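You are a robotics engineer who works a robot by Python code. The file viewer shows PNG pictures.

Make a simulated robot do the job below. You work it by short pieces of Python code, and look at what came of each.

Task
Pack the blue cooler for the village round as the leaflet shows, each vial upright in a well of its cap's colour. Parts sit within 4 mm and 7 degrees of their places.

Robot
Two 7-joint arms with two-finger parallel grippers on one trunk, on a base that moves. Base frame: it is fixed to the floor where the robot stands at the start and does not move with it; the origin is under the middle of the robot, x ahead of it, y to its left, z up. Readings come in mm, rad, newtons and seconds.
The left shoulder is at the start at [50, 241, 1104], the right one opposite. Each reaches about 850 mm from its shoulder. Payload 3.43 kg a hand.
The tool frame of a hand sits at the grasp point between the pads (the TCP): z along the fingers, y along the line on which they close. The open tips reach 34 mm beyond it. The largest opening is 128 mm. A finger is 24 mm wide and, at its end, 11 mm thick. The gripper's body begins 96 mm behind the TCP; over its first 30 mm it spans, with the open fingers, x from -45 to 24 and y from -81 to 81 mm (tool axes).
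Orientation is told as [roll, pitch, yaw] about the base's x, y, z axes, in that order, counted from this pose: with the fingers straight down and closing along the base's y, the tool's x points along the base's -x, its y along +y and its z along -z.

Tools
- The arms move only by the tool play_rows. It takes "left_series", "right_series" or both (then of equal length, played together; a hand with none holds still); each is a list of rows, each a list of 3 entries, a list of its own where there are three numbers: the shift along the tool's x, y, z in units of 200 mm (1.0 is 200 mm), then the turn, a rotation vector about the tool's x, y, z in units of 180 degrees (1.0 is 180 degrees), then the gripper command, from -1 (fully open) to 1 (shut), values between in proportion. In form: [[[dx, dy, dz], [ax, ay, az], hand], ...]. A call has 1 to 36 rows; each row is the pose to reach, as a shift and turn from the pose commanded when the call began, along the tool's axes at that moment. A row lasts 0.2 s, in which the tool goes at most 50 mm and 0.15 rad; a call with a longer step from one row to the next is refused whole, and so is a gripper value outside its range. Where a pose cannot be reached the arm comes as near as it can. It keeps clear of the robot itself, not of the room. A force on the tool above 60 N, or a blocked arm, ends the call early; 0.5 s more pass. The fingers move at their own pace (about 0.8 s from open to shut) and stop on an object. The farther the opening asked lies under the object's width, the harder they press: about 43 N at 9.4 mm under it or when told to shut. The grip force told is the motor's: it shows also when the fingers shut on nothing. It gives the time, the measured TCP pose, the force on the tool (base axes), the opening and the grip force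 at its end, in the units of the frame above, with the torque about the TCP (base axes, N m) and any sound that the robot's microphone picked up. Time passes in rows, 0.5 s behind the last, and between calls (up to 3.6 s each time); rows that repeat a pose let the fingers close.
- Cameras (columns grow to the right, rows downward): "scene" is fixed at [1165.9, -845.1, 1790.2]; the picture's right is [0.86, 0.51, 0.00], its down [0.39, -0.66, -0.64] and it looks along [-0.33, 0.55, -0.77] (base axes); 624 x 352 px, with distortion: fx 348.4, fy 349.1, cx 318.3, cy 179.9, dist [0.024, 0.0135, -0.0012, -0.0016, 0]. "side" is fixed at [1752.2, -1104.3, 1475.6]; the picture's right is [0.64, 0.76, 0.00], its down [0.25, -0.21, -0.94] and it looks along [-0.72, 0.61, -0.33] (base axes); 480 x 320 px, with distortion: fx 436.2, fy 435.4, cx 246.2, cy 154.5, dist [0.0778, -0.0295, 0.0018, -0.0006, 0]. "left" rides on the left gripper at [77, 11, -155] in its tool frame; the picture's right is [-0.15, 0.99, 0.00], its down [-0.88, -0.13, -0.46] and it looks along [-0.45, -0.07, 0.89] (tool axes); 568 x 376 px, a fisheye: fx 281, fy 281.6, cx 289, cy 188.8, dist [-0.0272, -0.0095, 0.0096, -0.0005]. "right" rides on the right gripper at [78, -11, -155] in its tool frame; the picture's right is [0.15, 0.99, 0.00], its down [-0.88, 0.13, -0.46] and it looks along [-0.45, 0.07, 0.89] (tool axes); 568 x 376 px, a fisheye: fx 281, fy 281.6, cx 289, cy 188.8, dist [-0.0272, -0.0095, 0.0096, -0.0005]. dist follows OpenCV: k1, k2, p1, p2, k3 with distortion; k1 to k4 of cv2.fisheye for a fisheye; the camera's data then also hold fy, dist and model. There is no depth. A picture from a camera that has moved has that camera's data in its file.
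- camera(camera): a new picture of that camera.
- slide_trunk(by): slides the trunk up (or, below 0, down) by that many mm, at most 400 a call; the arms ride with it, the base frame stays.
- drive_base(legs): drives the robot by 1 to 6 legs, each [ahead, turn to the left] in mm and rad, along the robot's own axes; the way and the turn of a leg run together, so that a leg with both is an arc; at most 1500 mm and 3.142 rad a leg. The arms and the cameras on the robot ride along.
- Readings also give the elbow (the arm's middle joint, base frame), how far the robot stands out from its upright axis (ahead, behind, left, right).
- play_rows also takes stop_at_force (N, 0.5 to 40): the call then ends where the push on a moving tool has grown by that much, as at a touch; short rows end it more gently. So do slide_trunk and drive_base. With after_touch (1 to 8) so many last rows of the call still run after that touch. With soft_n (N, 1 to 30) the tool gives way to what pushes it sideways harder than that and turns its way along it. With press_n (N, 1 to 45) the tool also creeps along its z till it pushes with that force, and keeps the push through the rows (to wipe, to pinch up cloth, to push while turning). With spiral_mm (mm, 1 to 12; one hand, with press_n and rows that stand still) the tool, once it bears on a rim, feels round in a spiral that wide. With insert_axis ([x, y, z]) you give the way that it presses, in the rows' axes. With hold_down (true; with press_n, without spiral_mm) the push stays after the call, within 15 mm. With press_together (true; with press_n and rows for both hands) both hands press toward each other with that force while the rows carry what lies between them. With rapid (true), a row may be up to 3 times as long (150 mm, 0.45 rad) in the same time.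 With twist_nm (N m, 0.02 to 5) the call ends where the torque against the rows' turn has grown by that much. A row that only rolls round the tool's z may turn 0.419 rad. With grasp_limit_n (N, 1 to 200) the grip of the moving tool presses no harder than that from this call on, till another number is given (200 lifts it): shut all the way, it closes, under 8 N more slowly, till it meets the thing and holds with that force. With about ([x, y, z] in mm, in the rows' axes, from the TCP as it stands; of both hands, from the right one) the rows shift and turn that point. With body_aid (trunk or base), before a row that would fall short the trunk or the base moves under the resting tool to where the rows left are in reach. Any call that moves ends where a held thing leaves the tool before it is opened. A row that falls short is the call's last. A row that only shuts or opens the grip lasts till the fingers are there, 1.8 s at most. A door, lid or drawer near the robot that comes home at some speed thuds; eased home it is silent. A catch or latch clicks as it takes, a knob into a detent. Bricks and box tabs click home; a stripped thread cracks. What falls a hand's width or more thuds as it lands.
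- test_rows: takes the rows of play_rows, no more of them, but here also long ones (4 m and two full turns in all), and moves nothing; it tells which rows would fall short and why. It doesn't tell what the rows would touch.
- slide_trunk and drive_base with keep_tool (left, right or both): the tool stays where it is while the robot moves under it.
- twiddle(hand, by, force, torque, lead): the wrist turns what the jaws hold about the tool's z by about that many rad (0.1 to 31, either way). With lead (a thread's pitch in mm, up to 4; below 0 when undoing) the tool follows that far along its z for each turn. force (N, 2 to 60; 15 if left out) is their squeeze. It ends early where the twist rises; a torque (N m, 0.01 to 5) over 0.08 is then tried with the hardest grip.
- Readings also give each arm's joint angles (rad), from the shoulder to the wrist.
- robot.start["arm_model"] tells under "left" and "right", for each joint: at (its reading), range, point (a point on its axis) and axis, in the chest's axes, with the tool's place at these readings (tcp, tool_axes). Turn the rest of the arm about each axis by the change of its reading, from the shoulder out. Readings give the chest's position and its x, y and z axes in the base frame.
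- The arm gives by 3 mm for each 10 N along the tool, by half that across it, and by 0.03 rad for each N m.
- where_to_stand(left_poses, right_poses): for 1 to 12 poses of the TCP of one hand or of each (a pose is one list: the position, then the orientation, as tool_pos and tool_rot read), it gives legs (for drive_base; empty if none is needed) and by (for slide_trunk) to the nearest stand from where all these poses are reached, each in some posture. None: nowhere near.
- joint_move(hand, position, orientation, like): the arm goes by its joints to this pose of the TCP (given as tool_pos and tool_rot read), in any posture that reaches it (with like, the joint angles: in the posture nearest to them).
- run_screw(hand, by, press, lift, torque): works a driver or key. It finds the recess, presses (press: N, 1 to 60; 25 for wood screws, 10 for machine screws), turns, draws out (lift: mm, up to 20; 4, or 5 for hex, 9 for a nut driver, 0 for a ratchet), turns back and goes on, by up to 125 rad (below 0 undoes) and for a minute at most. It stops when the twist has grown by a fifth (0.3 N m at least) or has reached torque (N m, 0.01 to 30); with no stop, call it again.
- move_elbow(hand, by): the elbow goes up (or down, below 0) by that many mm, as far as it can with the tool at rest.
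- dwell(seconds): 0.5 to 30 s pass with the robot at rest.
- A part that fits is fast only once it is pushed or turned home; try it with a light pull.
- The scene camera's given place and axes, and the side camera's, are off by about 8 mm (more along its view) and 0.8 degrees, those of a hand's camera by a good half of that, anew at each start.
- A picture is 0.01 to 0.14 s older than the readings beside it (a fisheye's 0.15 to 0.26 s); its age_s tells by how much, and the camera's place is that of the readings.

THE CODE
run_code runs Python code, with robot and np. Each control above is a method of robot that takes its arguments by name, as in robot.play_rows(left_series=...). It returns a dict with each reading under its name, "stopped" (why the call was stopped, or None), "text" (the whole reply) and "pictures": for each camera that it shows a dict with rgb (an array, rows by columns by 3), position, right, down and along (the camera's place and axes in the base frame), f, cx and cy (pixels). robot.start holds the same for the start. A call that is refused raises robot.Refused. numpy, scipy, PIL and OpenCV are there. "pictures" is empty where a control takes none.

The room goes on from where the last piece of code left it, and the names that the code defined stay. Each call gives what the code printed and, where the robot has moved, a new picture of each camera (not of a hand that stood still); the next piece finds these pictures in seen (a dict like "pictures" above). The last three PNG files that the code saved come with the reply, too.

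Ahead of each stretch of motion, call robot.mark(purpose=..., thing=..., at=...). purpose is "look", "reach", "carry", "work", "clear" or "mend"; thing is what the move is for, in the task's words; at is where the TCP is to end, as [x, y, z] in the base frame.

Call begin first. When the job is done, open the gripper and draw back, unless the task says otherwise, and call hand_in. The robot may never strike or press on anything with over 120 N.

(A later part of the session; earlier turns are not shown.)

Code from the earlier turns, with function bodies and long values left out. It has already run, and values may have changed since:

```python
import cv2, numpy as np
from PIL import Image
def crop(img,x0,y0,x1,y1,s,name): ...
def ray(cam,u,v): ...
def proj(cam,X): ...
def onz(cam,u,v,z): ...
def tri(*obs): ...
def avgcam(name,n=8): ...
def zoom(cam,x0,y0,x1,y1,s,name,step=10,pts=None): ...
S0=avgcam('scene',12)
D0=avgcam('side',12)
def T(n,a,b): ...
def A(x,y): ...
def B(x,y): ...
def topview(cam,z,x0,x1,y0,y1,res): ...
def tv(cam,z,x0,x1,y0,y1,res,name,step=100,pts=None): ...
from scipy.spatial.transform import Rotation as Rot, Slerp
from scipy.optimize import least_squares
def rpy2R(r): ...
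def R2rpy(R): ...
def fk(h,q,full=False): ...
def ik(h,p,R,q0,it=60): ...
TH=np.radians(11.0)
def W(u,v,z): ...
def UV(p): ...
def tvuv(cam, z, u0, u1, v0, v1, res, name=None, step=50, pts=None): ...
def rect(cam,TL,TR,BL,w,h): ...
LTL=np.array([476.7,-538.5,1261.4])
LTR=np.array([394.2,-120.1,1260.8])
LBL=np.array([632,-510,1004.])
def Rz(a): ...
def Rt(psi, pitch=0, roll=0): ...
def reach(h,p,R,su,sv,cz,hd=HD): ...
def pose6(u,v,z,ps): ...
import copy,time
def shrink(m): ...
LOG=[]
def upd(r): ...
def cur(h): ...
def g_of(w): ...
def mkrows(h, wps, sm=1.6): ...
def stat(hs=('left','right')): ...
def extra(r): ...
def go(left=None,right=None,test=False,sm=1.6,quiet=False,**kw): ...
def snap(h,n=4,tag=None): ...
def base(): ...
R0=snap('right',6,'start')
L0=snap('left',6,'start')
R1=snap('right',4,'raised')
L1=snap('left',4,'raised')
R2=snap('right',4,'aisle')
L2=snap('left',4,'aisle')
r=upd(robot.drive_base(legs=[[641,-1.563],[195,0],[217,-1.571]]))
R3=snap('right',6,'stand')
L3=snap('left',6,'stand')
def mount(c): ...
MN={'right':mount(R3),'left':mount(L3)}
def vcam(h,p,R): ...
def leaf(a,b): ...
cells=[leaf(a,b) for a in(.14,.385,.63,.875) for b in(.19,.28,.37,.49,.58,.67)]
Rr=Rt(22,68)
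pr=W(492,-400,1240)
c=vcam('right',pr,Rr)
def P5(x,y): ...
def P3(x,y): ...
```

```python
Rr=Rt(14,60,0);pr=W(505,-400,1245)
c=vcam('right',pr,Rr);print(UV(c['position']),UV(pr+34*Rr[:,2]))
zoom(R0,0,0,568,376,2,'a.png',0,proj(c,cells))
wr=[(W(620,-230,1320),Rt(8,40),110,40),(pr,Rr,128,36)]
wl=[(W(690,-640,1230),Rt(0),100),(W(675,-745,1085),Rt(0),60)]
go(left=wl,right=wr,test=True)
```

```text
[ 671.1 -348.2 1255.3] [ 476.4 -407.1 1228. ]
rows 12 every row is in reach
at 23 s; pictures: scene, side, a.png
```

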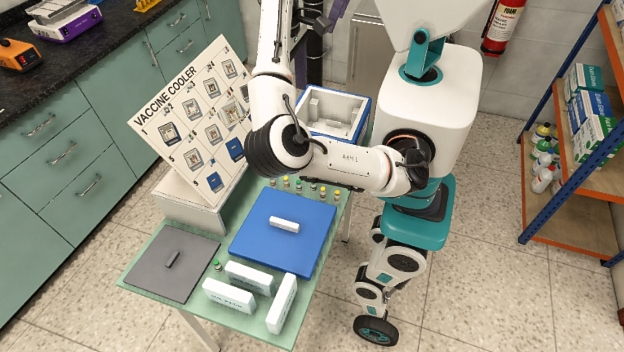

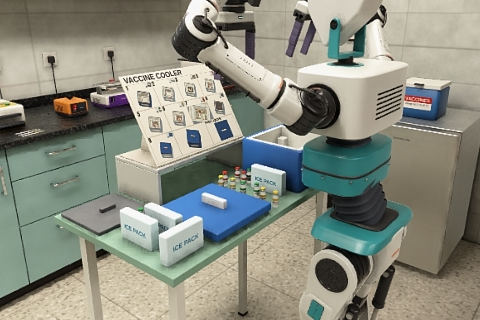

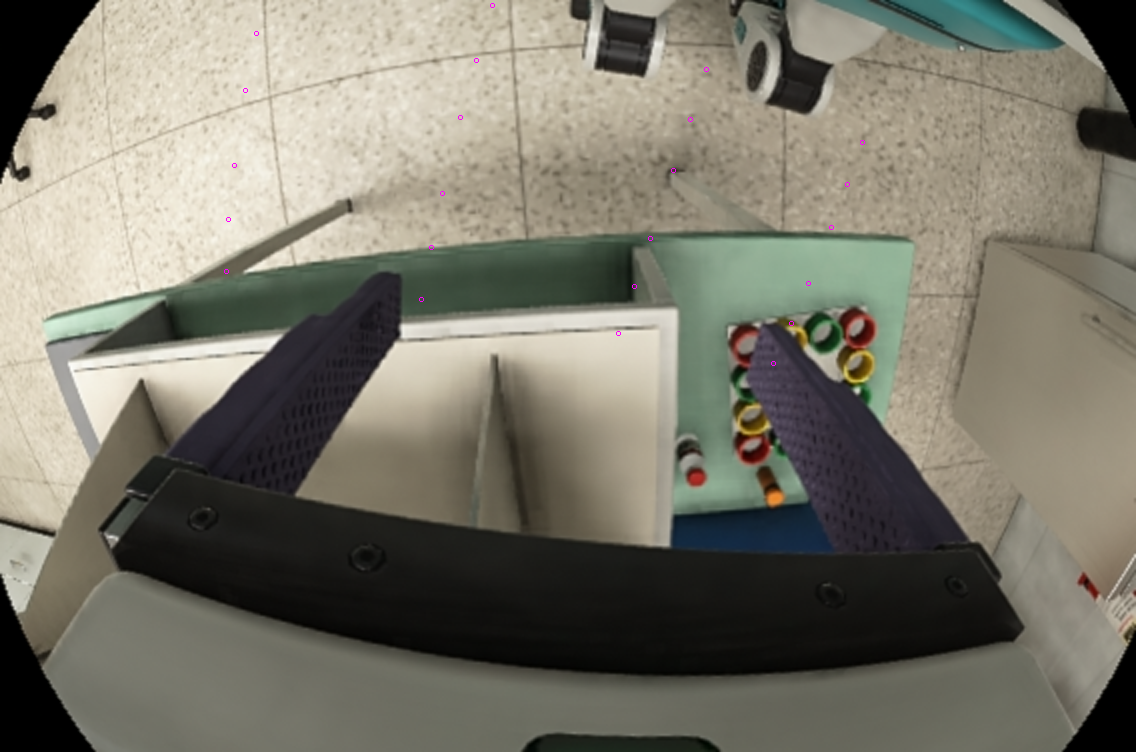

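```python
robot.mark(purpose='look',thing='leaflet (left hand on its way to the ice packs)',at=list(map(float,pr)))
wl=[(W(692,-640,1230),Rt(0),100),(W(685,-748,1085),Rt(0),60)]
go(left=wl,right=wr)
R4=snap('right',8,'leaflet');L4=snap('left',6,'overpacks')
im=rect(R4,LTL,LTR,LBL,2100,1500)
Image.fromarray(im[150:1100,0:1100]).save('a.png');Image.fromarray(im[150:1100,1000:2100]).save('b.png')
zoom(L4,140,0,460,280,4,'c.png')
```

```text
rows 12 stopped None
  > left joints allow a turn about the tool's z of: [3.316, -2.618]
  > right joints allow a turn about the tool's z of: [5.236, -1.571]
left uvz [ 683.4 -748.1 1084.4] rpy [0. 0. 0.] w 60.0 gf 0.1 F [0.1 0.1 0. ] M [-0.01, 0.0, 0.04] q [2.37, 1.587, -2.04, 1.93, 1.679, -1.881, 0.374] elb [ 956.4 -832.2 1225.9]
right uvz [ 506.1 -400.6 1243.9] rpy [  0.3 -59.8  13.6] w 127.5 gf 0.0 F [-0.2 -0.4  0.1] M [0.0, -0.03, 0.01] q [2.234, 0.007, -1.752, 1.676, -1.995, 1.222, -1.529] elb [ 731.9  -55.8 1411. ]
at 26 s; pictures: scene, right, left, side, a.png, b.png, c.png
```

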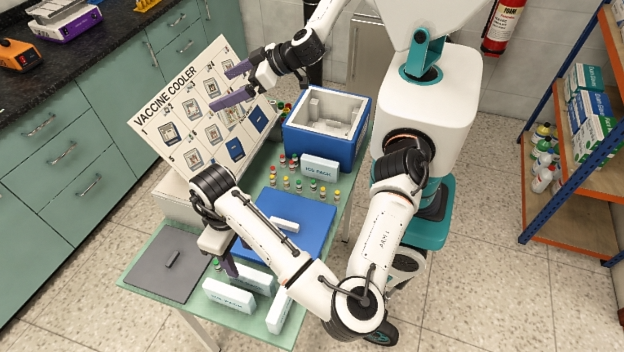

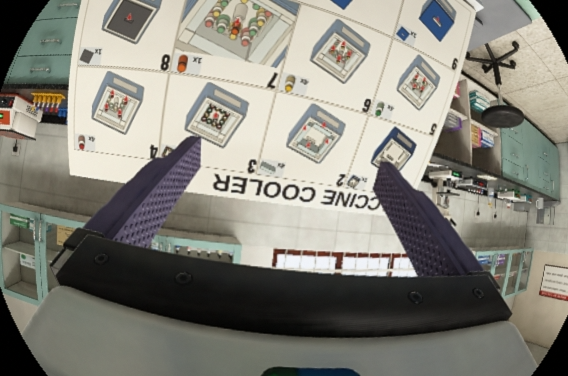

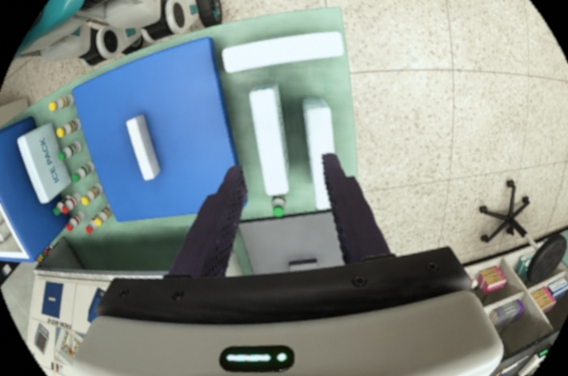

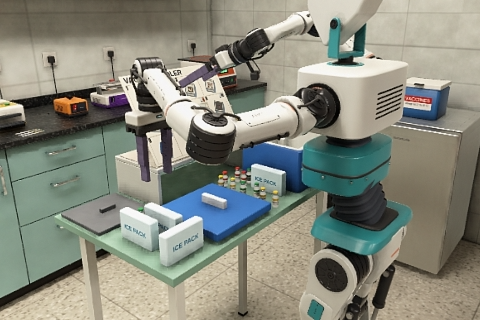

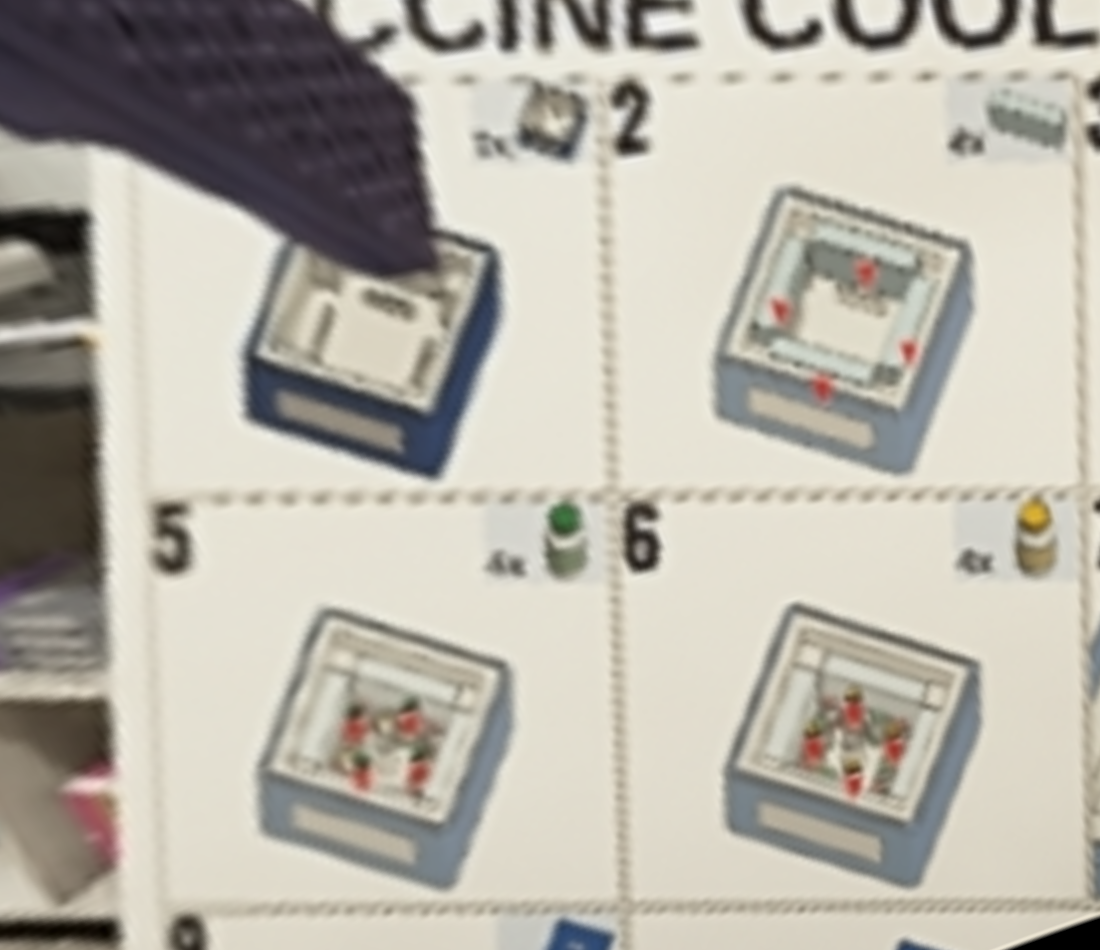

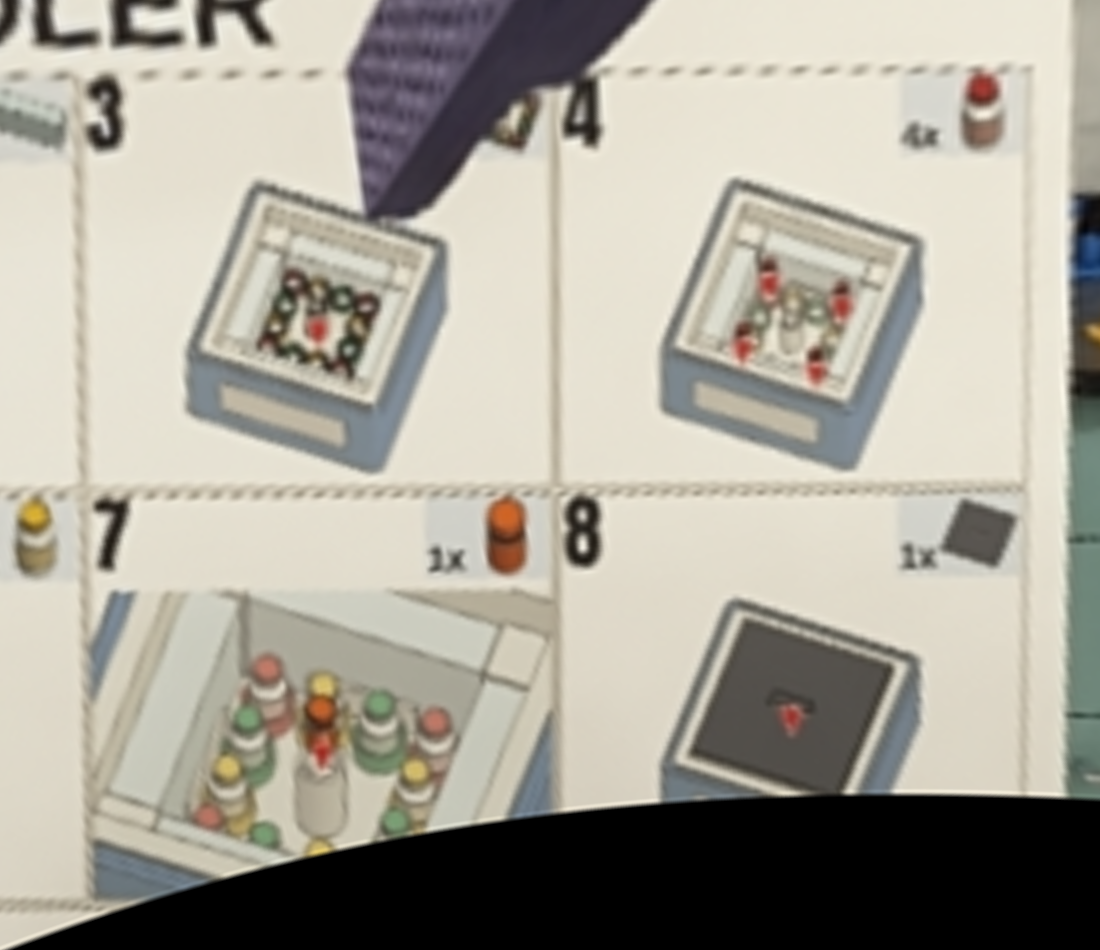

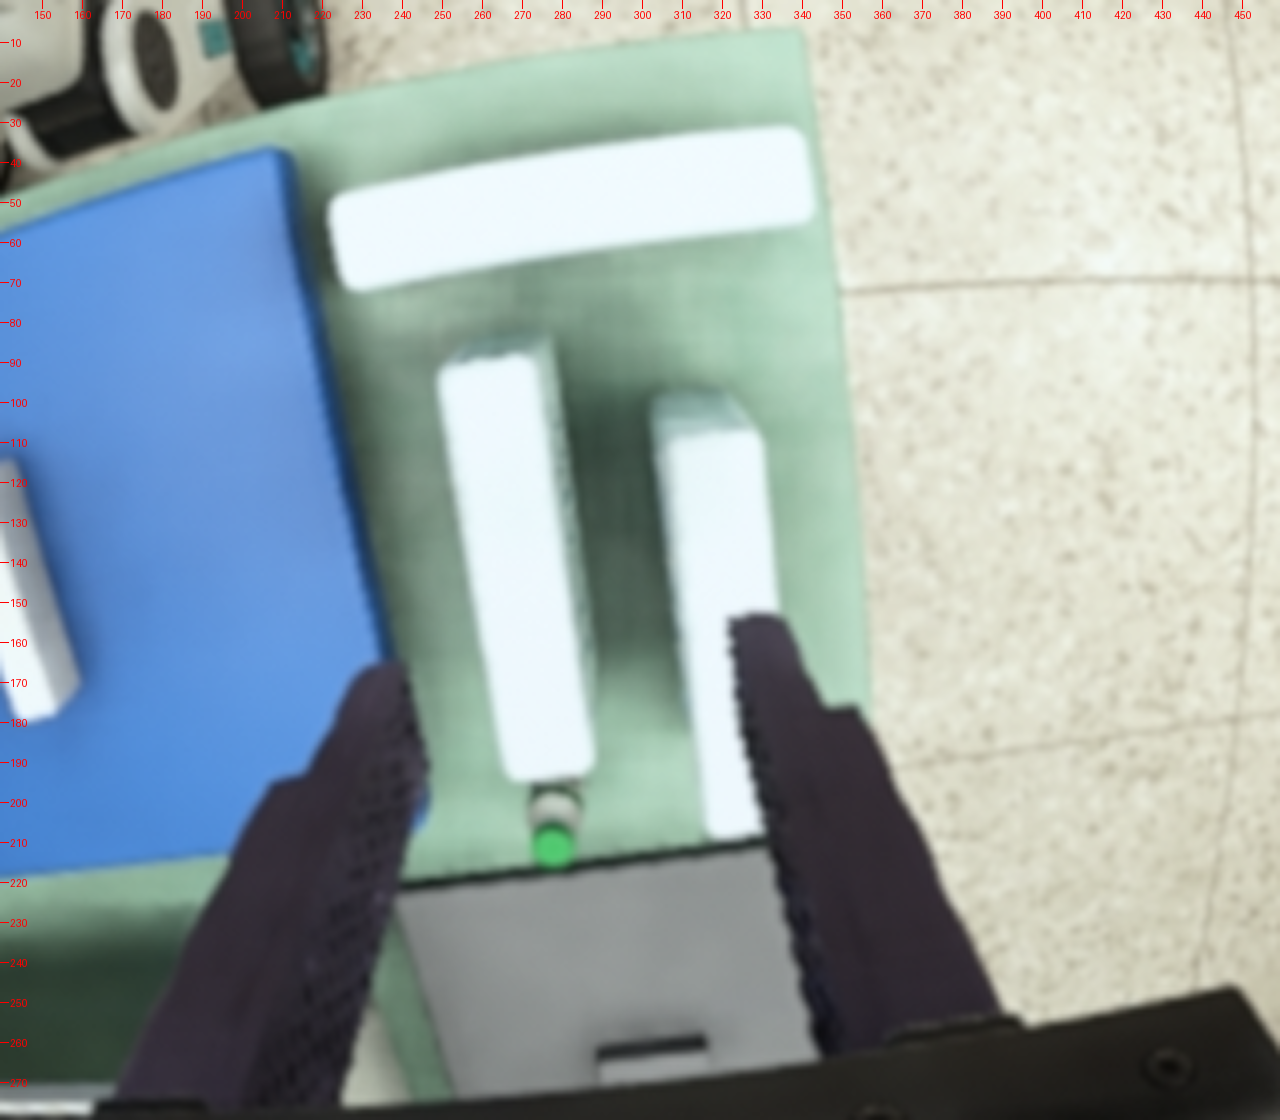

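```python
robot.mark(purpose='reach',thing='ice pack beside the cooler',at=list(map(float,W(690,-225,1105))))
go(right=[(W(690,-225,1105),Rt(0),128)])
R5=snap('right',8,'overcooler')
zoom(R5,130,0,440,280,4,'a.png')
```

```text
rows 10 stopped None
  > right joints allow a turn about the tool's z of: [5.411, -1.396]
right uvz [ 688.9 -225.2 1106.1] rpy [-0.1 -0.1  0.1] w 127.5 gf 0.1 F [-0.  -0.1  0.5] M [-0.01, -0.03, -0.03] q [2.054, 0.433, -1.662, 1.998, -1.126, 1.499, -1.625] elb [ 724.6   75.5 1355.7]
at 29 s; pictures: scene, right, side, a.png
```

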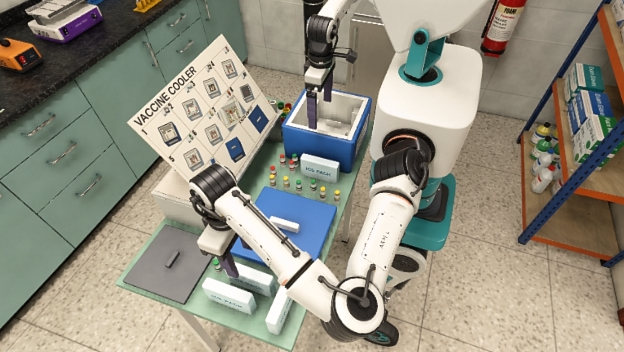

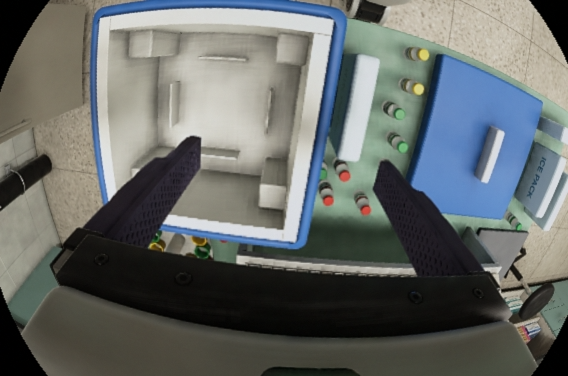

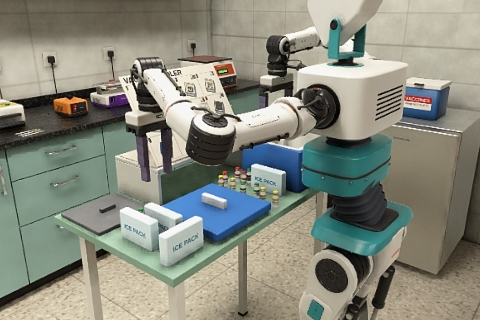

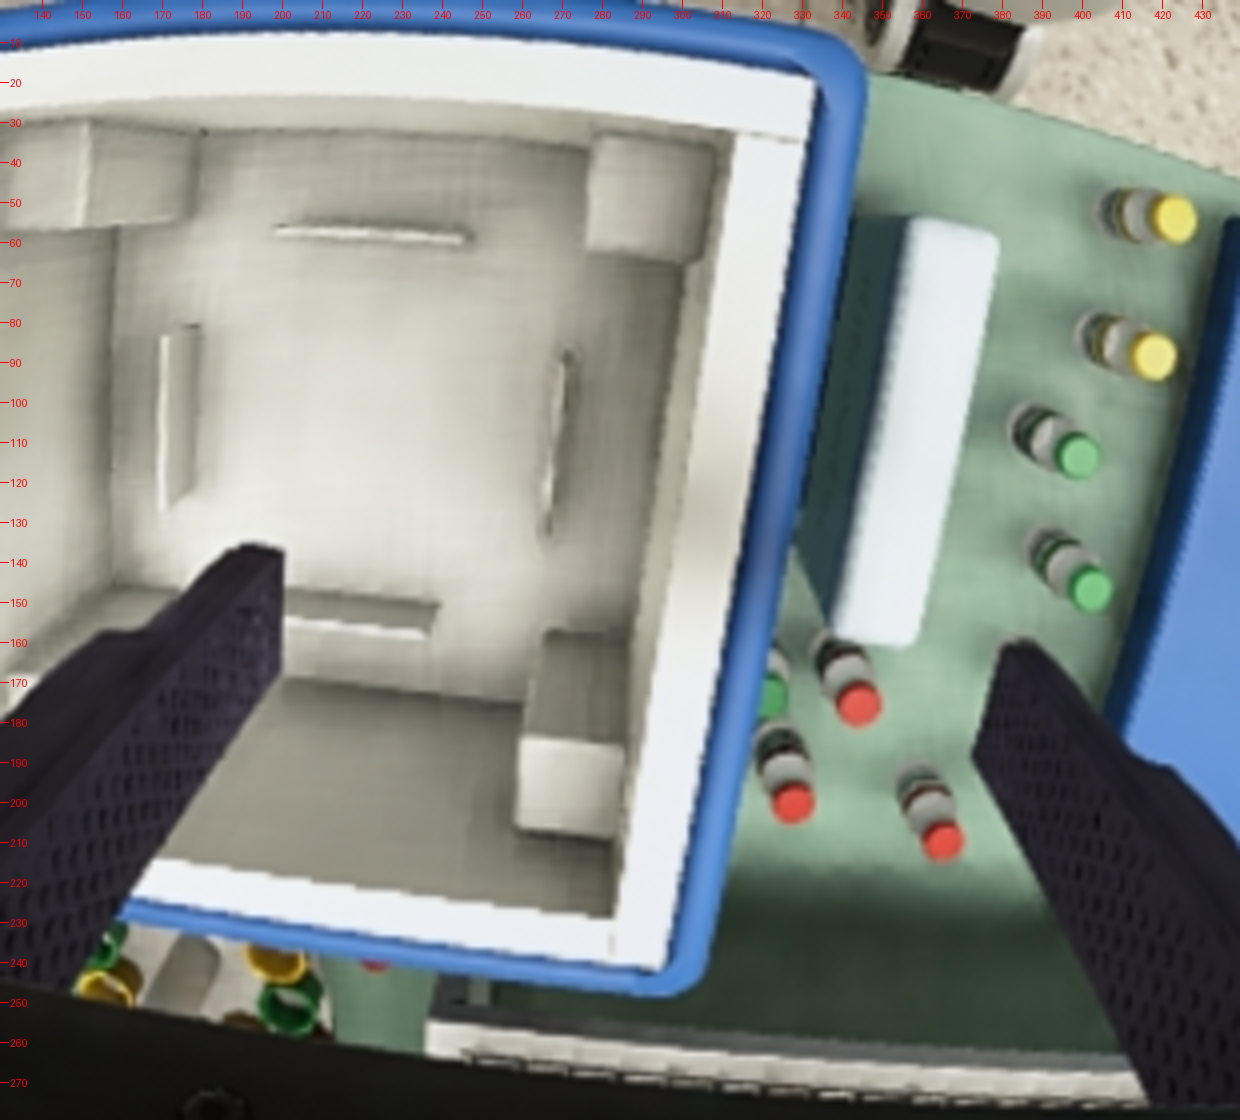

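```python
from scipy import ndimage as ndi
def capblobs(cam,col,s=4):
    im=cv2.resize(cam['rgb'],None,fx=s,fy=s,interpolation=cv2.INTER_CUBIC).astype(float)
    r,g,b=im[...,0],im[...,1],im[...,2]
    if col=='r':sc=np.where(np.abs(g-b)<35,r-np.maximum(g,b),0);th=85
    elif col=='y':sc=np.where(np.minimum(r,g)>175,np.minimum(r,g)-b,0);th=60
    elif col=='g':sc=np.where(g>115,g-np.maximum(r,b),0);th=42
    elif col=='o':sc=np.where((g-b>40)&(r>200),r-g,0);th=55
    lab,n=ndi.label(sc>th);out=[]
    for i,sl in enumerate(ndi.find_objects(lab)):
        m=lab[sl]==i+1
        if m.sum()<5*s*s:continue
        yy,xx=np.nonzero(m);out.append(((xx.mean()+sl[1].start+.5)/s-.5,(yy.mean()+sl[0].start+.5)/s-.5,2*np.sqrt(m.sum()/np.pi)/s))
    return np.array(out).reshape(-1,3)
CAP0=dict(r1=(580,-302,915),r2=(620,-315,915),r3=(572,-360,915),r4=(471,-150,915),g1=(615,-285,915),y1=(586,-396,915),y2=(630,-387,915),g2=(675,-386,915),g3=(718,-368,915),y3=(758,-392,915),y4=(804,-390,915),g4=(570,-725,915),o=(521,-74,905))
S0['name']='scene';D0['name']='side'
CAMS=dict(R0=R0,R1=R1,R2=R2,R3=R3,R4=R4,R5=R5,L0=L0,L1=L1,L2=L2,L3=L3,L4=L4,S0=S0,D0=D0)
OBS={}
for cn in ['R0','R1','R3','R5','L0','L1','L3','L4','S0','D0']:
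    c=CAMS[cn];B_={k:capblobs(c,k) for k in 'rygo'};s=''
    for n,p in CAP0.items():
        if len(B_[n[0]])==0:continue
        q=proj(c,W(*p)+(np.array([0,0,10]) if cn in('S0','D0') else 0))[0];d=np.linalg.norm(B_[n[0]][:,:2]-q,axis=1);j=d.argmin()
        if d[j]<7:
            OBS[(cn,n)]=tuple(B_[n[0]][j,:2]);s+=' %s(%.1f,%.1f d%.1f e%.1f)'%(n,*B_[n[0]][j],d[j])
    print(cn,s)
zoom(R5,85,0,325,130,5,'a.png')
zoom(R1,300,15,440,190,7,'b.png')
zoom(L1,160,75,330,285,6,'c.png')
```

```text
R0  r4(347.9,238.8 d6.7 e5.1) o(387.1,248.7 d6.1 e2.1)
R1  r4(340.3,107.2 d4.3 e3.1) y3(252.3,191.5 d4.4 e3.3) y4(255.3,201.9 d3.8 e3.2) o(370.3,119.1 d4.6 e2.3)
R3  r1(379.0,93.1 d2.7 e2.5) r2(389.4,77.9 d4.8 e3.3) r3(400.8,101.4 d4.7 e3.1) y1(417.2,100.1 d5.7 e2.5) y2(420.4,81.9 d6.0 e3.1) g2(426.7,64.1 d6.2 e3.1) g3(426.3,43.7 d6.0 e3.2) y3(439.4,30.0 d6.1 e5.1) y4(444.8,9.5 d6.1 e5.8) g4(508.5,134.9 d4.2 e2.7)
R5  r1(328.0,200.6 d8.8 e3.4) r2(344.5,175.9 d9.2 e3.2) r3(365.5,209.9 d8.5 e2.3) g1(323.5,174.1 d6.7 e4.8) g2(402.5,147.1 d10.2 e3.1) g3(399.5,114.0 d10.1 e3.9) y3(418.3,88.8 d10.3 e5.8) g4(519.0,226.7 d5.3 e2.7)
L0  o(228.7,220.5 d5.4 e0.5)
L1  g3(178.4,276.0 d4.2 e3.4) o(238.3,192.0 d3.7 e0.4)
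L3  r1(226.1,164.6 d5.0 e3.7) r2(228.1,146.0 d5.2 e3.5) r3(253.2,163.8 d5.2 e3.8) g1(214.3,149.5 d5.3 e3.2) y1(268.7,155.3 d7.4 e4.2) y2(260.5,135.8 d7.2 e4.2) g2(256.3,115.6 d7.2 e5.0) g3(243.9,96.0 d6.9 e4.5)
L4  r1(68.8,227.2 d4.6 e3.2) r2(64.4,209.4 d5.2 e4.1) r3(88.5,229.4 d5.0 e3.3) g1(56.1,211.1 d3.7 e3.2) y1(97.4,222.2 d6.9 e3.0) y2(84.1,200.8 d7.2 e3.3) g2(74.9,177.7 d7.3 e4.7) g3(60.9,156.1 d6.5 e5.3) y3(59.6,132.2 d7.1 e5.4) y4(51.6,106.0 d7.6 e5.7)
S0  r1(281.6,155.7 d2.9 e1.5) r2(291.0,161.6 d3.5 e1.9) r3(272.2,167.4 d3.5 e1.9) y1(271.4,176.0 d4.5 e1.8) y2(285.3,177.6 d4.8 e2.0) g2(298.2,180.8 d4.9 e2.0) g3(312.6,180.8 d4.8 e2.5) y3(322.4,188.2 d4.9 e1.8) y4(336.8,191.6 d4.8 e2.2) g4(215.5,261.5 d6.2 e2.4)
D0  y1(220.4,175.8 d3.1 e3.5) y2(232.2,178.4 d3.4 e3.5) g2(242.4,181.6 d3.1 e3.9) g3(256.1,183.2 d2.6 e4.0) y3(262.3,187.8 d3.0 e3.0) y4(275.1,191.7 d3.8 e2.7) g4(140.1,208.4 d3.4 e2.7)
at 29 s; pictures: a.png, b.png, c.png
```

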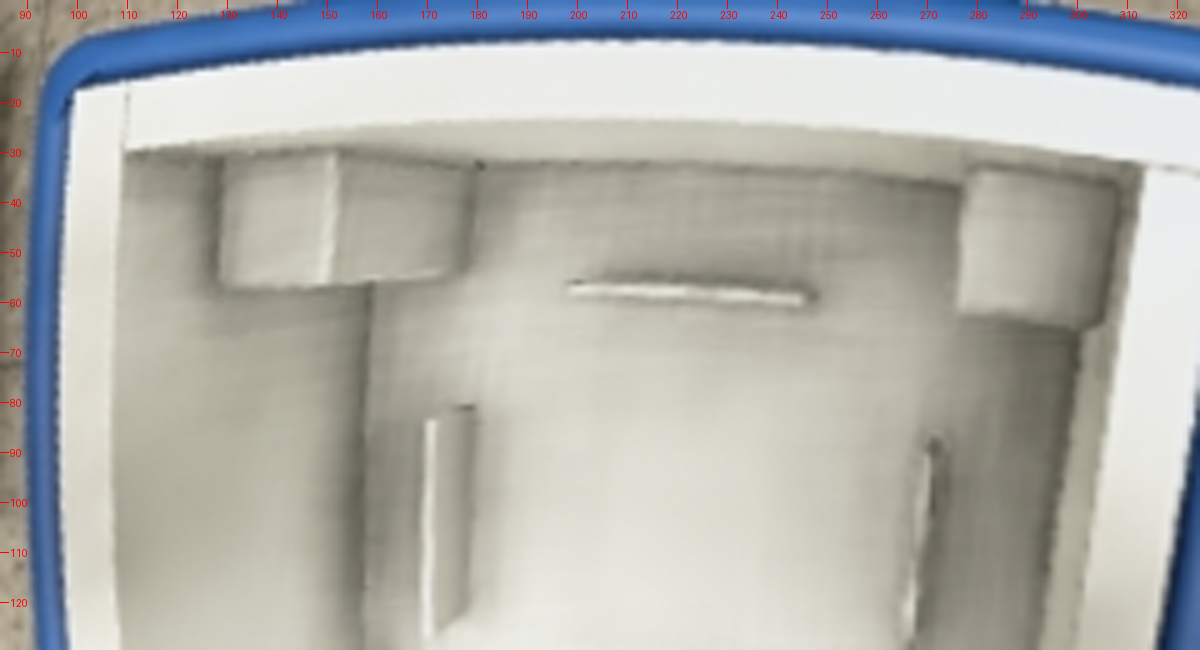

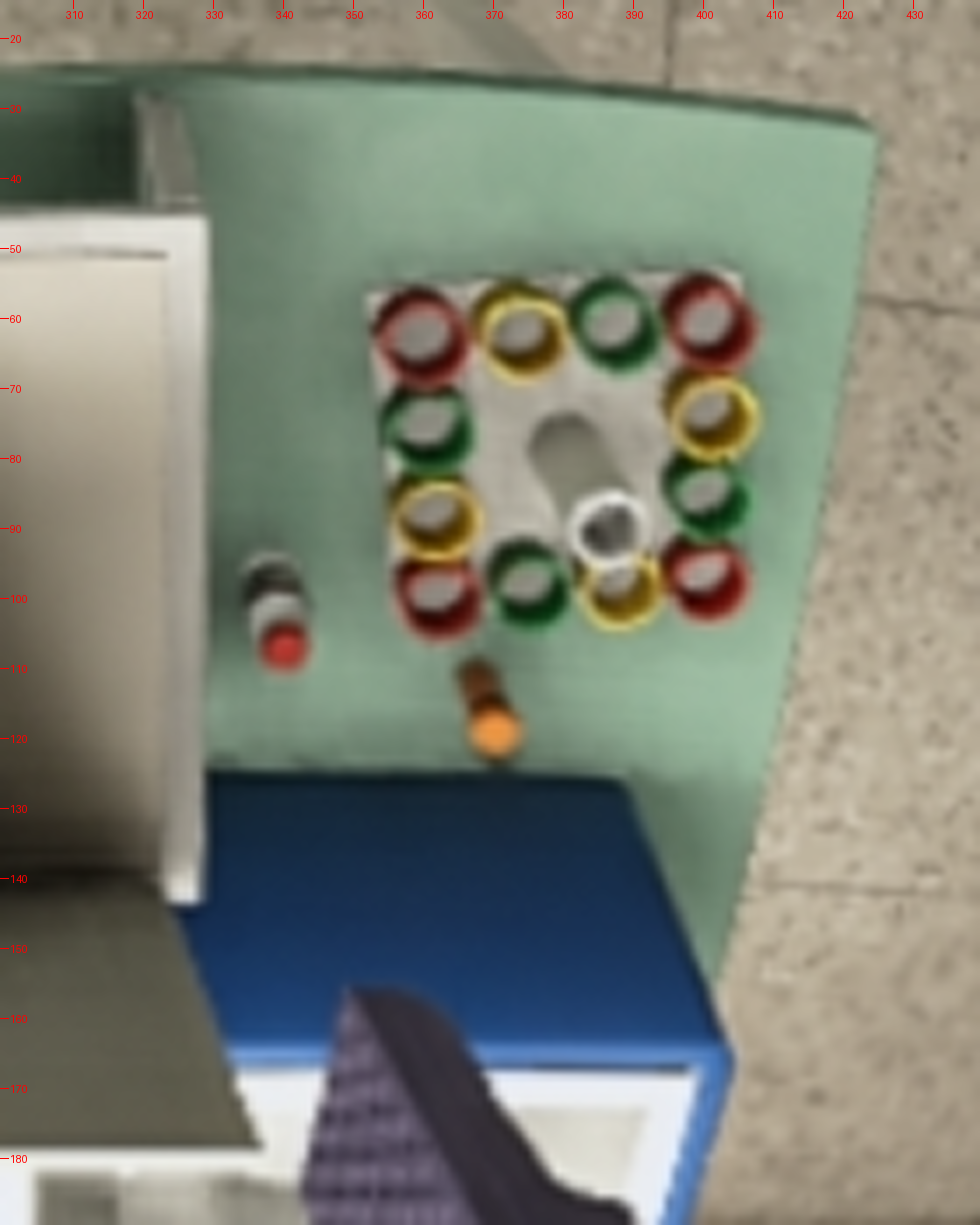

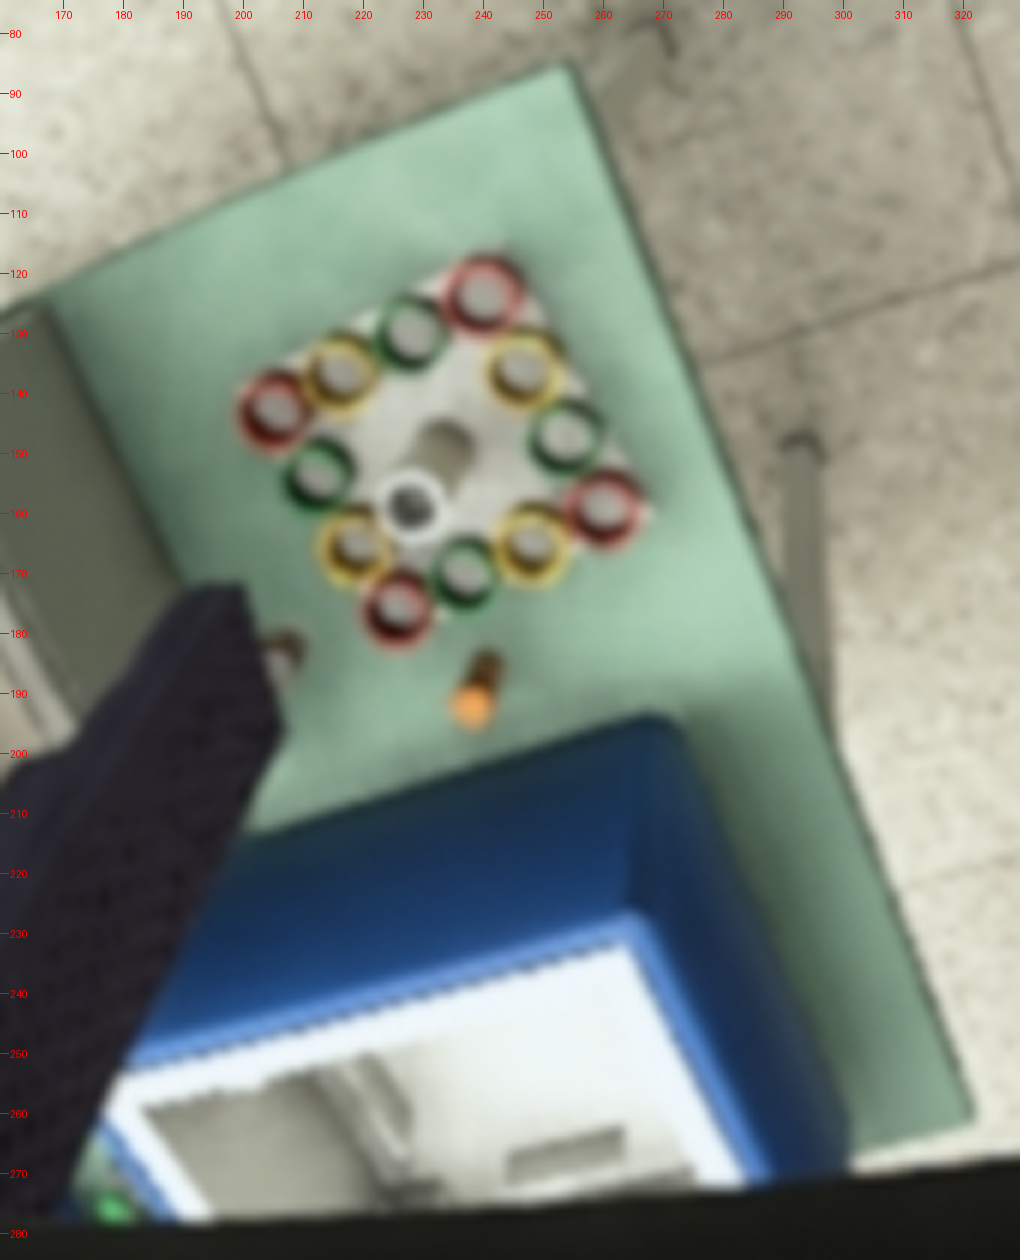

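```python
def add(cn,org,s,**pts):
    for n,(x,y) in pts.items():OBS[(cn,n)]=(org[0]+x/s-.5,org[1]+y/s-.5)
for k in [('R1','y3'),('R1','y4'),('L1','g3'),('R5','g1'),('R3','r1')]:OBS.pop(k,None)
add('R5',(85,0),5,oNR=(75,91),iNR=(124,151),iNL=(1143,163),pNR=(332,286),pNL=(958,312))
add('R5',(130,0),4,oNL=(817,76),iFL=(613,919),oFL=(665,969),pFL=(522,737),pFLb=(515,827),bFL=(545,630),y4=(1173,218),y1x=(0,0));OBS.pop(('R5','y1x'))
add('R3',(215,0),5,iFR=(174,449),oFR=(129,484),iFL=(718,524),oFL=(752,565),pFL=(640,392),pFLb=(630,462),bFL=(620,312),pFR=(278,338),post=(224,671),wFR=(155,695),wFL=(335,695),wNR=(136,540))
add('L3',(60,20),3,oNL=(303,161),iNL=(286,194),oNR=(42,266),iNR=(62,278),iFR=(151,526),oFR=(143,549),y3=(570,166),y4=(554,99))
add('S0',(250,75),8,oFR=(472,86),oNR=(953,187),oNL=(808,522),oFL=(287,398),iFR=(490,112),iNR=(910,200),iNL=(789,491),iFL=(331,385),g1=(355,642),tNR=(1010,376),post=(182,214))
add('D0',(195,110),8,oFR=(693,120),oNR=(1097,203),oNL=(830,322),oFL=(408,225),r1=(339,465),r2=(390,494),r3=(239,497),g1=(432,475))
add('L1',(160,75),6,oFR=(626,943),tFR=(567,60),tNR=(976,1118),post=(411,508),wFR=(484,297),wFL=(274,413),wNL=(398,610),wNR=(603,512))
add('R1',(300,15),7,oFR=(700,1070),tFR=(878,131),post=(608,530),wFR=(712,327),wFL=(423,342),wNL=(439,597),wNR=(708,581))
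add('R0',(320,100),6,tFR=(824,130),wFR=(660,393),wNL=(342,748))
add('L0',(150,90),6,tFR=(578,13),wFR=(476,304),wFL=(234,440),wNL=(387,671),wNR=(627,560),post=(389,567))
add('L4',(140,0),4,g4=(553,848),tNL=(803,27))
add('S0',(110,185),5,tNL=(909,832),tFL=(26,493))
add('D0',(50,170),5,tNL=(617,545),tFL=(22,235))
# fingertip mid points of the inner end edges
FOBS=[('R5',-1,(200.0,151.6)),('R5',1,(376.5,174.5)),('L4',-1,(140+418/4-.5,715/4-.5)),('L4',1,(140+733/4-.5,672/4-.5))]
for cn,sg,q in FOBS:
    c=CAMS[cn];print(cn,q,proj(c,c['tp']+c['tR']@np.array([0,sg*c['w']/2,34])).round(1),proj(c,[c['tp']+c['tR']@np.array([x,sg*c['w']/2,34]) for x in(12,-12)]).round(1).tolist())
# floor joints
def floorobs(cam,u0=1255,v0=245,rng_px=6):
    g=cam['rgb'].astype(np.float32);gray=g.mean(2);out=[];H,Wd=gray.shape
    for ax in (0,1):
        for k in range(-4,3):
            cst=(u0 if ax==0 else v0)+600*k
            for t in np.arange(-2000,2200,150):
                ts=np.linspace(t-60,t+60,21)
                X=np.array([W(cst,a,0) if ax==0 else W(a,cst,0) for a in ts])
                d=X[10]-cam['position']
                if d@cam['along']/np.linalg.norm(d)<.5 or np.linalg.norm(d)>2600:continue
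                q=proj(cam,X)
                if (q<9).any() or (q[:,0]>Wd-10).any() or (q[:,1]>H-10).any():continue
                tn=q[-1]-q[0];tn/=np.linalg.norm(tn);nn=np.array([-tn[1],tn[0]]);os_=np.arange(-rng_px-3,rng_px+3.01,.25)
                G=(q[:,None,:]+os_[None,:,None]*nn).astype(np.float32)
                col=cv2.remap(g,G[...,0],G[...,1],cv2.INTER_CUBIC);pr=col.mean(2);m=col.reshape(-1,3).mean(0)
                if pr.std()>.09*pr.mean() or not(1.08<m[0]/m[2]<1.45 and .96<m[0]/m[1]<1.15):continue
                p=np.median(pr,0);rd=ndi.gaussian_filter1d(p,3.5,order=2)[12:-12];j=rd.argmax()
                oth=np.r_[rd[:max(j-10,0)],rd[j+10:]]
                if 0<j<len(rd)-1 and rd[j]>2.5*max(oth.max(),1e-3) and rd[j]>.1:
                    out.append((ax,k,*(q[10]+os_[12+j]*nn)))
    return out
FL={cn:floorobs(c) for cn,c in CAMS.items()};print({k:len(v) for k,v in FL.items()})
```

```text
R5 (200.0, 151.6) [[203.5 158. ]] [[204.0, 142.8], [203.2, 172.7]]
R5 (376.5, 174.5) [[370.6 180.4]] [[374.6, 166.1], [366.6, 194.1]]
L4 (244.0, 178.25) [[249.9 174.4]] [[246.6, 159.3], [253.2, 188.7]]
L4 (322.75, 167.5) [[331.3 163.2]] [[329.8, 147.6], [332.7, 178.1]]
{'R0': 37, 'R1': 20, 'R2': 49, 'R3': 18, 'R4': 1, 'R5': 9, 'L0': 41, 'L1': 43, 'L2': 43, 'L3': 25, 'L4': 20, 'S0': 21, 'D0': 5}
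at 29 s; pictures: none, as the robot has not moved
```

```python
NOM={}
for h,t,r_,d_,a_ in [('left',[77,11,-155],[-.15,.99,0],[-.88,-.13,-.46],[-.45,-.07,.89]),('right',[78,-11,-155],[.15,.99,0],[-.88,.13,-.46],[-.45,.07,.89])]:
    ms=[mount(c) for c in LOG if c['name']==h]
    NOM[h]=(np.mean([m[0] for m in ms],0)*.5+.5*np.array(t),Rot.from_matrix([m[1] for m in ms]).mean().as_matrix())
def ortho(M):
    u,s,vt=np.linalg.svd(M);return u@vt
def toolpose(c):
    # mean of the tool's reading and the camera's reading
    t,M=NOM[c['name']];R2_=ortho(np.stack([c['right'],c['down'],c['along']],1)@M.T)
    Rm=Rot.from_matrix([c['tR'],R2_]).mean().as_matrix()
    return (c['tp']+c['position']-Rm@t)/2,Rm
CAL={k:np.zeros(6) for k in('left','right','scene','side')};DP={}
def ccam(c,cal=None,dp=None):
    cal=CAL[c['name']] if cal is None else cal
    o={k:c[k] for k in('f','fy','cx','cy','dist','model','rgb','name')}
    if c['name'] in NOM:
        if 'tp2' not in c:c['tp2'],c['tR2']=toolpose(c)
        p,R=c['tp2'],c['tR2'];dp=DP.get(c['i'],np.zeros(6)) if dp is None else dp
        p=p+dp[:3];R=Rot.from_rotvec(dp[3:]/1000).as_matrix()@R
        t,M=NOM[c['name']];A_=R@M;pos=p+R@t;o['tp']=p;o['tR']=R
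    else: A_=ortho(np.stack([c['right'],c['down'],c['along']],1));pos=c['position']
    o['position']=pos+A_@cal[:3];A_=A_@Rot.from_rotvec(cal[3:]/1000).as_matrix()
    o['right'],o['down'],o['along']=A_.T;return o
PTS={};GRID=np.array([1255,245,600,0.]);SIG={};XTRA=[]
def ba(verbose=True):
    global GRID
    names=sorted({n for _,n in OBS});names=[n for n in names if sum(1 for k in OBS if k[1]==n)>1]
    for n in names:
        if n not in PTS:PTS[n]=tri(*[(ccam(CAMS[c]),*q) for (c,m),q in OBS.items() if m==n])[0]
    hc=[cn for cn,c in CAMS.items() if c['name'] in NOM];ck=list(CAL)
    x0=np.r_[np.concatenate([CAL[k] for k in ck]),np.concatenate([DP.get(CAMS[c]['i'],np.zeros(6)) for c in hc]),GRID,np.concatenate([PTS[n] for n in names])]
    no=24+6*len(hc);ix={n:i for i,n in enumerate(names)}
    ob={cn:[(ix[n],q,n) for (c,n),q in OBS.items() if c==cn and n in ix] for cn in CAMS}
    cache={}
    def rescam(cn,cal,dp,G,X):
        c=CAMS[cn];cc=ccam(c,cal,dp);r=[]
        if ob[cn]:
            sg=np.array([SIG.get((cn,n),.6 if cn[0]=='L' else .5) for _,_,n in ob[cn]])[:,None]
            r.append(((proj(cc,X[[o[0] for o in ob[cn]]])-np.array([o[1] for o in ob[cn]]))/sg).ravel())
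        if FL.get(cn):
            F=np.array(FL[cn]);a=TH+G[3]/1000;U2=np.array([np.cos(a),np.sin(a),0]);V2=np.array([-np.sin(a),np.cos(a),0])
            if 'frays' not in c or len(c['frays'])!=len(F):
                c0=dict(c,position=np.zeros(3),right=np.eye(3)[0],down=np.eye(3)[1],along=np.eye(3)[2]);c['frays']=np.array([ray(c0,f[2],f[3])[1] for f in F])
            dw=c['frays']@np.stack([cc['right'],cc['down'],cc['along']])
            isu=(F[:,0]==0)[:,None];dirs=np.where(isu,V2,U2);p0=np.where(isu,U2*(G[0]+G[2]*F[:,1:2]),V2*(G[1]+G[2]*F[:,1:2]))
            nn=np.cross(dirs,p0-cc['position']);nn/=np.linalg.norm(nn,axis=1)[:,None]
            r.append((nn*dw).sum(1)*c['f']/.6)
        for f in FOBS:
            if f[0]==cn:r.append((proj(cc,cc['tp']+cc['tR']@np.array([0,f[1]*c['w']/2,34]))[0]-f[2])/2.)
        return np.concatenate(r) if r else np.zeros(0)
    def res(x,parts=False):
        cal={k:x[6*i:6*i+6] for i,k in enumerate(ck)};dps={c:x[24+6*i:30+6*i] for i,c in enumerate(hc)};G=x[no:no+4];X=x[no+4:].reshape(-1,3)
        out={}
        for cn,c in CAMS.items():
            key=np.r_[cal[c['name']],dps.get(cn,0),G,X[[o[0] for o in ob[cn]]].ravel()].tobytes()
            if (cn,key) not in cache:
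                if len(cache)>20000:cache.clear()
                cache[(cn,key)]=rescam(cn,cal[c['name']],dps.get(cn),G,X)
            out[cn]=cache[(cn,key)]
        pr=[cal[k]/(np.array([4,4,6,8,8,8]) if k in NOM else np.array([8,8,14,14,14,14])) for k in ck]+[d/np.array([.6,.6,.6,1.3,1.3,1.3]) for d in dps.values()]
        pr+=[np.atleast_1d(f({n:X[i] for n,i in ix.items()})) for f in XTRA]
        return out if parts else np.concatenate(list(out.values())+pr)
    s=least_squares(res,x0,loss='soft_l1',f_scale=1.5,max_nfev=25);x=s.x
    cov=np.linalg.pinv(s.jac.T@s.jac);sd=np.sqrt(np.diag(cov))
    for i,k in enumerate(ck):CAL[k]=x[6*i:6*i+6];print(k,CAL[k].round(1),sd[6*i:6*i+6].round(1))
    for i,c in enumerate(hc):DP[CAMS[c]['i']]=x[24+6*i:30+6*i]
    GRID=x[no:no+4];print('grid',GRID.round(1),'cost',round(s.cost,1),len(s.fun))
    for n,i in ix.items():PTS[n]=x[no+4+3*i:no+7+3*i]
    o=res(x,True)
    for cn in CAMS:
        bad=[(n,o[cn][2*j:2*j+2].round(1).tolist()) for j,(_,_,n) in enumerate(ob[cn]) if np.abs(o[cn][2*j:2*j+2]).max()>2.2]
        if verbose or bad:print(cn,'rms',np.sqrt(np.mean(o[cn]**2)).round(2) if len(o[cn]) else None,DP.get(CAMS[cn].get('i'),np.zeros(0)).round(1),bad)
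    if verbose:
        for n,i in ix.items():print(n,UV(PTS[n]),sd[no+4+3*i:no+7+3*i].round(1))
t=time.time();ba();print(time.time()-t)
```

```text
left [  5.1  -3.3 -12.7  -1.5  -1.2  -3.4] [0.8 0.9 1.5 1.  1.  1.3]
right [ 0.9  2.1  7.3  0.1 -3.   7. ] [0.7 0.8 1.3 1.1 1.2 1.1]
scene [-2.9 -6.6 24.5 -4.9 -1.9  0.4] [2.1 2.6 2.6 1.8 1.5 1.5]
side [ 1.7 -0.7 -2.7 -4.1  6.2  2.1] [3.6 3.7 4.  2.1 2.3 3.1]
grid [1260.8  240.5  598.8    3.7] cost 76.6 700
R0 rms 1.77 [-0.   0.   0.1  0.3  0.   0.2] []
R1 rms 0.46 [ 0.1  0.3  0.3 -1.5 -0.7  1.4] []
R2 rms 0.22 [-0.2  0.   0.  -0.1  0.8 -0.5] []
R3 rms 0.53 [ 0.6 -0.1 -0.1 -2.1 -2.3  0.5] []
R4 rms 0.45 [-0.   0.  -0.   0.3  0.  -0. ] []
R5 rms 0.38 [-0.5  0.2 -0.6  0.7  2.3 -2.4] []
L0 rms 0.32 [-0.1 -0.1 -0.  -0.2 -0.1 -0.3] []
L1 rms 0.6 [ 0.2 -0.1  0.2 -0.4 -0.9  0.2] []
L2 rms 0.23 [-0.  -0.  -0.1  0.3  0.3  0.6] []
L3 rms 0.41 [-0.3 -0.3  0.  -1.1  0.   0.2] []
L4 rms 0.42 [ 0.3 -0.   0.1  1.  -0.7 -0.6] []
S0 rms 0.37 [] []
D0 rms 0.41 [] []
bFL [ 620.  -201.7  887.8] [2.3 1.  6.2]
g1 [ 614.6 -278.3  910. ] [1.4 1.6 2.3]
g2 [ 671.6 -383.2  911.5] [0.8 0.7 1.6]
g3 [ 715.6 -366.5  911.6] [0.8 0.7 1.6]
g4 [ 566.7 -719.2  912.9] [1.1 1.  1.7]
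iFL [ 589.3 -232.3 1010.4] [1.4 0.8 2.3]
iFR [ 590.1  -37.6 1010.4] [1.5 1.1 2.4]
iNL [ 786.2 -232.  1011.9] [0.8 0.7 2.1]
iNR [ 785.5  -36.  1011.5] [1.  3.4 4.2]
o [523.8 -74.9 898.9] [1.2 0.8 1.9]
oFL [ 576.5 -248.2 1013. ] [1.2 0.7 1.8]
oFR [ 574.5  -21.4 1011. ] [0.8 0.8 1.3]
oNL [ 801.3 -247.3 1013.1] [0.9 0.7 1.8]
oNR [ 800.1  -20.6 1011.3] [0.9 2.1 2.4]
pFL [ 617.1 -201.5  966.5] [2.1 0.9 4.5]
pFLb [ 590.9 -202.5  973.5] [2.4 0.9 4.3]
post [433.  -54.1 926.1] [0.8 0.7 1.5]
r1 [ 576.1 -296.5  910.9] [1.  0.7 1.7]
r2 [ 616.9 -311.3  911.2] [0.8 0.7 1.6]
r3 [ 567.9 -355.8  910.9] [0.9 0.7 1.6]
r4 [ 487.8 -148.4  908.1] [5.2 2.6 8. ]
tFL [ 316.2 -844.1  857.7] [4.1 1.8 4.2]
tFR [312.3  43.3 857.6] [0.9 0.9 2. ]
tNL [ 834.4 -843.3  860.9] [1.3 1.2 2.5]
tNR [829.4  45.8 856.7] [1.9 1.8 2.4]
wFL [ 392.3 -105.8  879.2] [0.8 0.8 1.7]
wFR [380.2 -13.4 879.4] [0.8 0.7 1.6]
wNL [484.3 -94.1 878.6] [1.1 0.8 2. ]
wNR [472.3  -2.1 880.5] [0.9 0.8 1.7]
y1 [ 582.  -392.5  912. ] [1.  0.9 1.7]
y2 [ 627.2 -383.4  911.8] [1.  0.9 1.7]
y3 [ 755.1 -385.1  912.2] [0.8 0.7 1.5]
y4 [ 802.4 -382.2  911.5] [0.8 0.8 1.6]
7.12720251083374
at 29 s; pictures: none, as the robot has not moved
```

```python
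C=lambda cn:ccam(CAMS[cn])
def px(org,s,x,y):return (org[0]+x/s-.5,org[1]+y/s-.5)
def tr(n,*o):
    X,e=tri(*[(C(cn),*px(org,s,x,y)) for cn,org,s,x,y in o]);print(n,UV(X),e);return X
a5=('R5',(130,0),4);b5=('R5',(85,0),5);a3=('R3',(215,0),5);l3=('L3',(60,20),3);s0=('S0',(250,75),8);l4=('L4',(140,0),4);s1=('S0',(110,185),5);d1=('D0',(50,170),5);d0=('D0',(195,110),8)
tr('ribR top near',(*b5,430,419),(*a3,329,49),(*l3,190,313))
tr('ribR top far',(*b5,428,638),(*a3,316,198),(*l3,209,392))
tr('ribF top left',(*a5,428,636),(*a3,529,308))
tr('ribF base left',(*a5,439,603),(*a3,534,287))
tr('ribL top near',(*a5,566,358),(*a3,660,103))
tr('ribL top far',(*a5,545,530),(*a3,639,248))
tr('post FR top',(*a3,278,338),(*s0,539,237),(*l3,186,460))
tr('post FR base',(*a3,297,265),(*s0,539,370),(*l3,240,428))
tr('post NR top',(*b5,332,286),(*l3,134,296))
tr('packD top far',(*a5,872,643),(*l3,470,349),(*s0,419,645),(*a3,898,343))
tr('packD top near',(*a5,956,226),(*l3,431,163),(*s0,712,720),(*a3,985,50))
tr('packB top near',(*l4,487,362),(*l3,1094,143),(*s1,804,478))
tr('packB top far',(*l4,551,778),(*l3,1097,326),(*s1,586,394))
tvuv(C('R5'),968,560,830,-420,-10,.33,'a.png',20)
tvuv(C('R5'),895,560,830,-420,-10,.33,'b.png',20)
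tvuv(C('L4'),945,520,840,-860,-640,.33,'c.png',20)
```

```text
ribR top near [720.1 -70.5 914.8] [3.4, 1.4, 2.0]
ribR top far [660.1 -73.  922.7] [0.6, 1.6, 1.7]
ribF top left [ 619.  -162.5  901.6] [0.9, 0.9]
ribF base left [ 625.9 -163.9  890.2] [0.3, 0.3]
ribL top near [ 716.5 -198.   895.1] [0.1, 0.1]
ribL top far [ 660.8 -198.8  913.2] [2.6, 2.6]
post FR top [622.8 -67.5 973.6] [1.6, 1.0, 1.6]
post FR base [619.4 -66.9 891.2] [2.2, 2.6, 4.4]
post NR top [753.6 -70.9 977.7] [0.3, 0.3]
packD top far [ 652.7 -301.1  945.1] [0.5, 0.5, 1.0, 0.0]
packD top near [ 779.  -301.3  944.3] [0.8, 1.4, 1.4, 0.1]
packB top near [ 737.9 -729.7  945.6] [0.5, 1.4, 1.2]
packB top far [ 612.  -726.5  947. ] [0.8, 0.3, 0.7]
at 29 s; pictures: a.png, b.png, c.png
```

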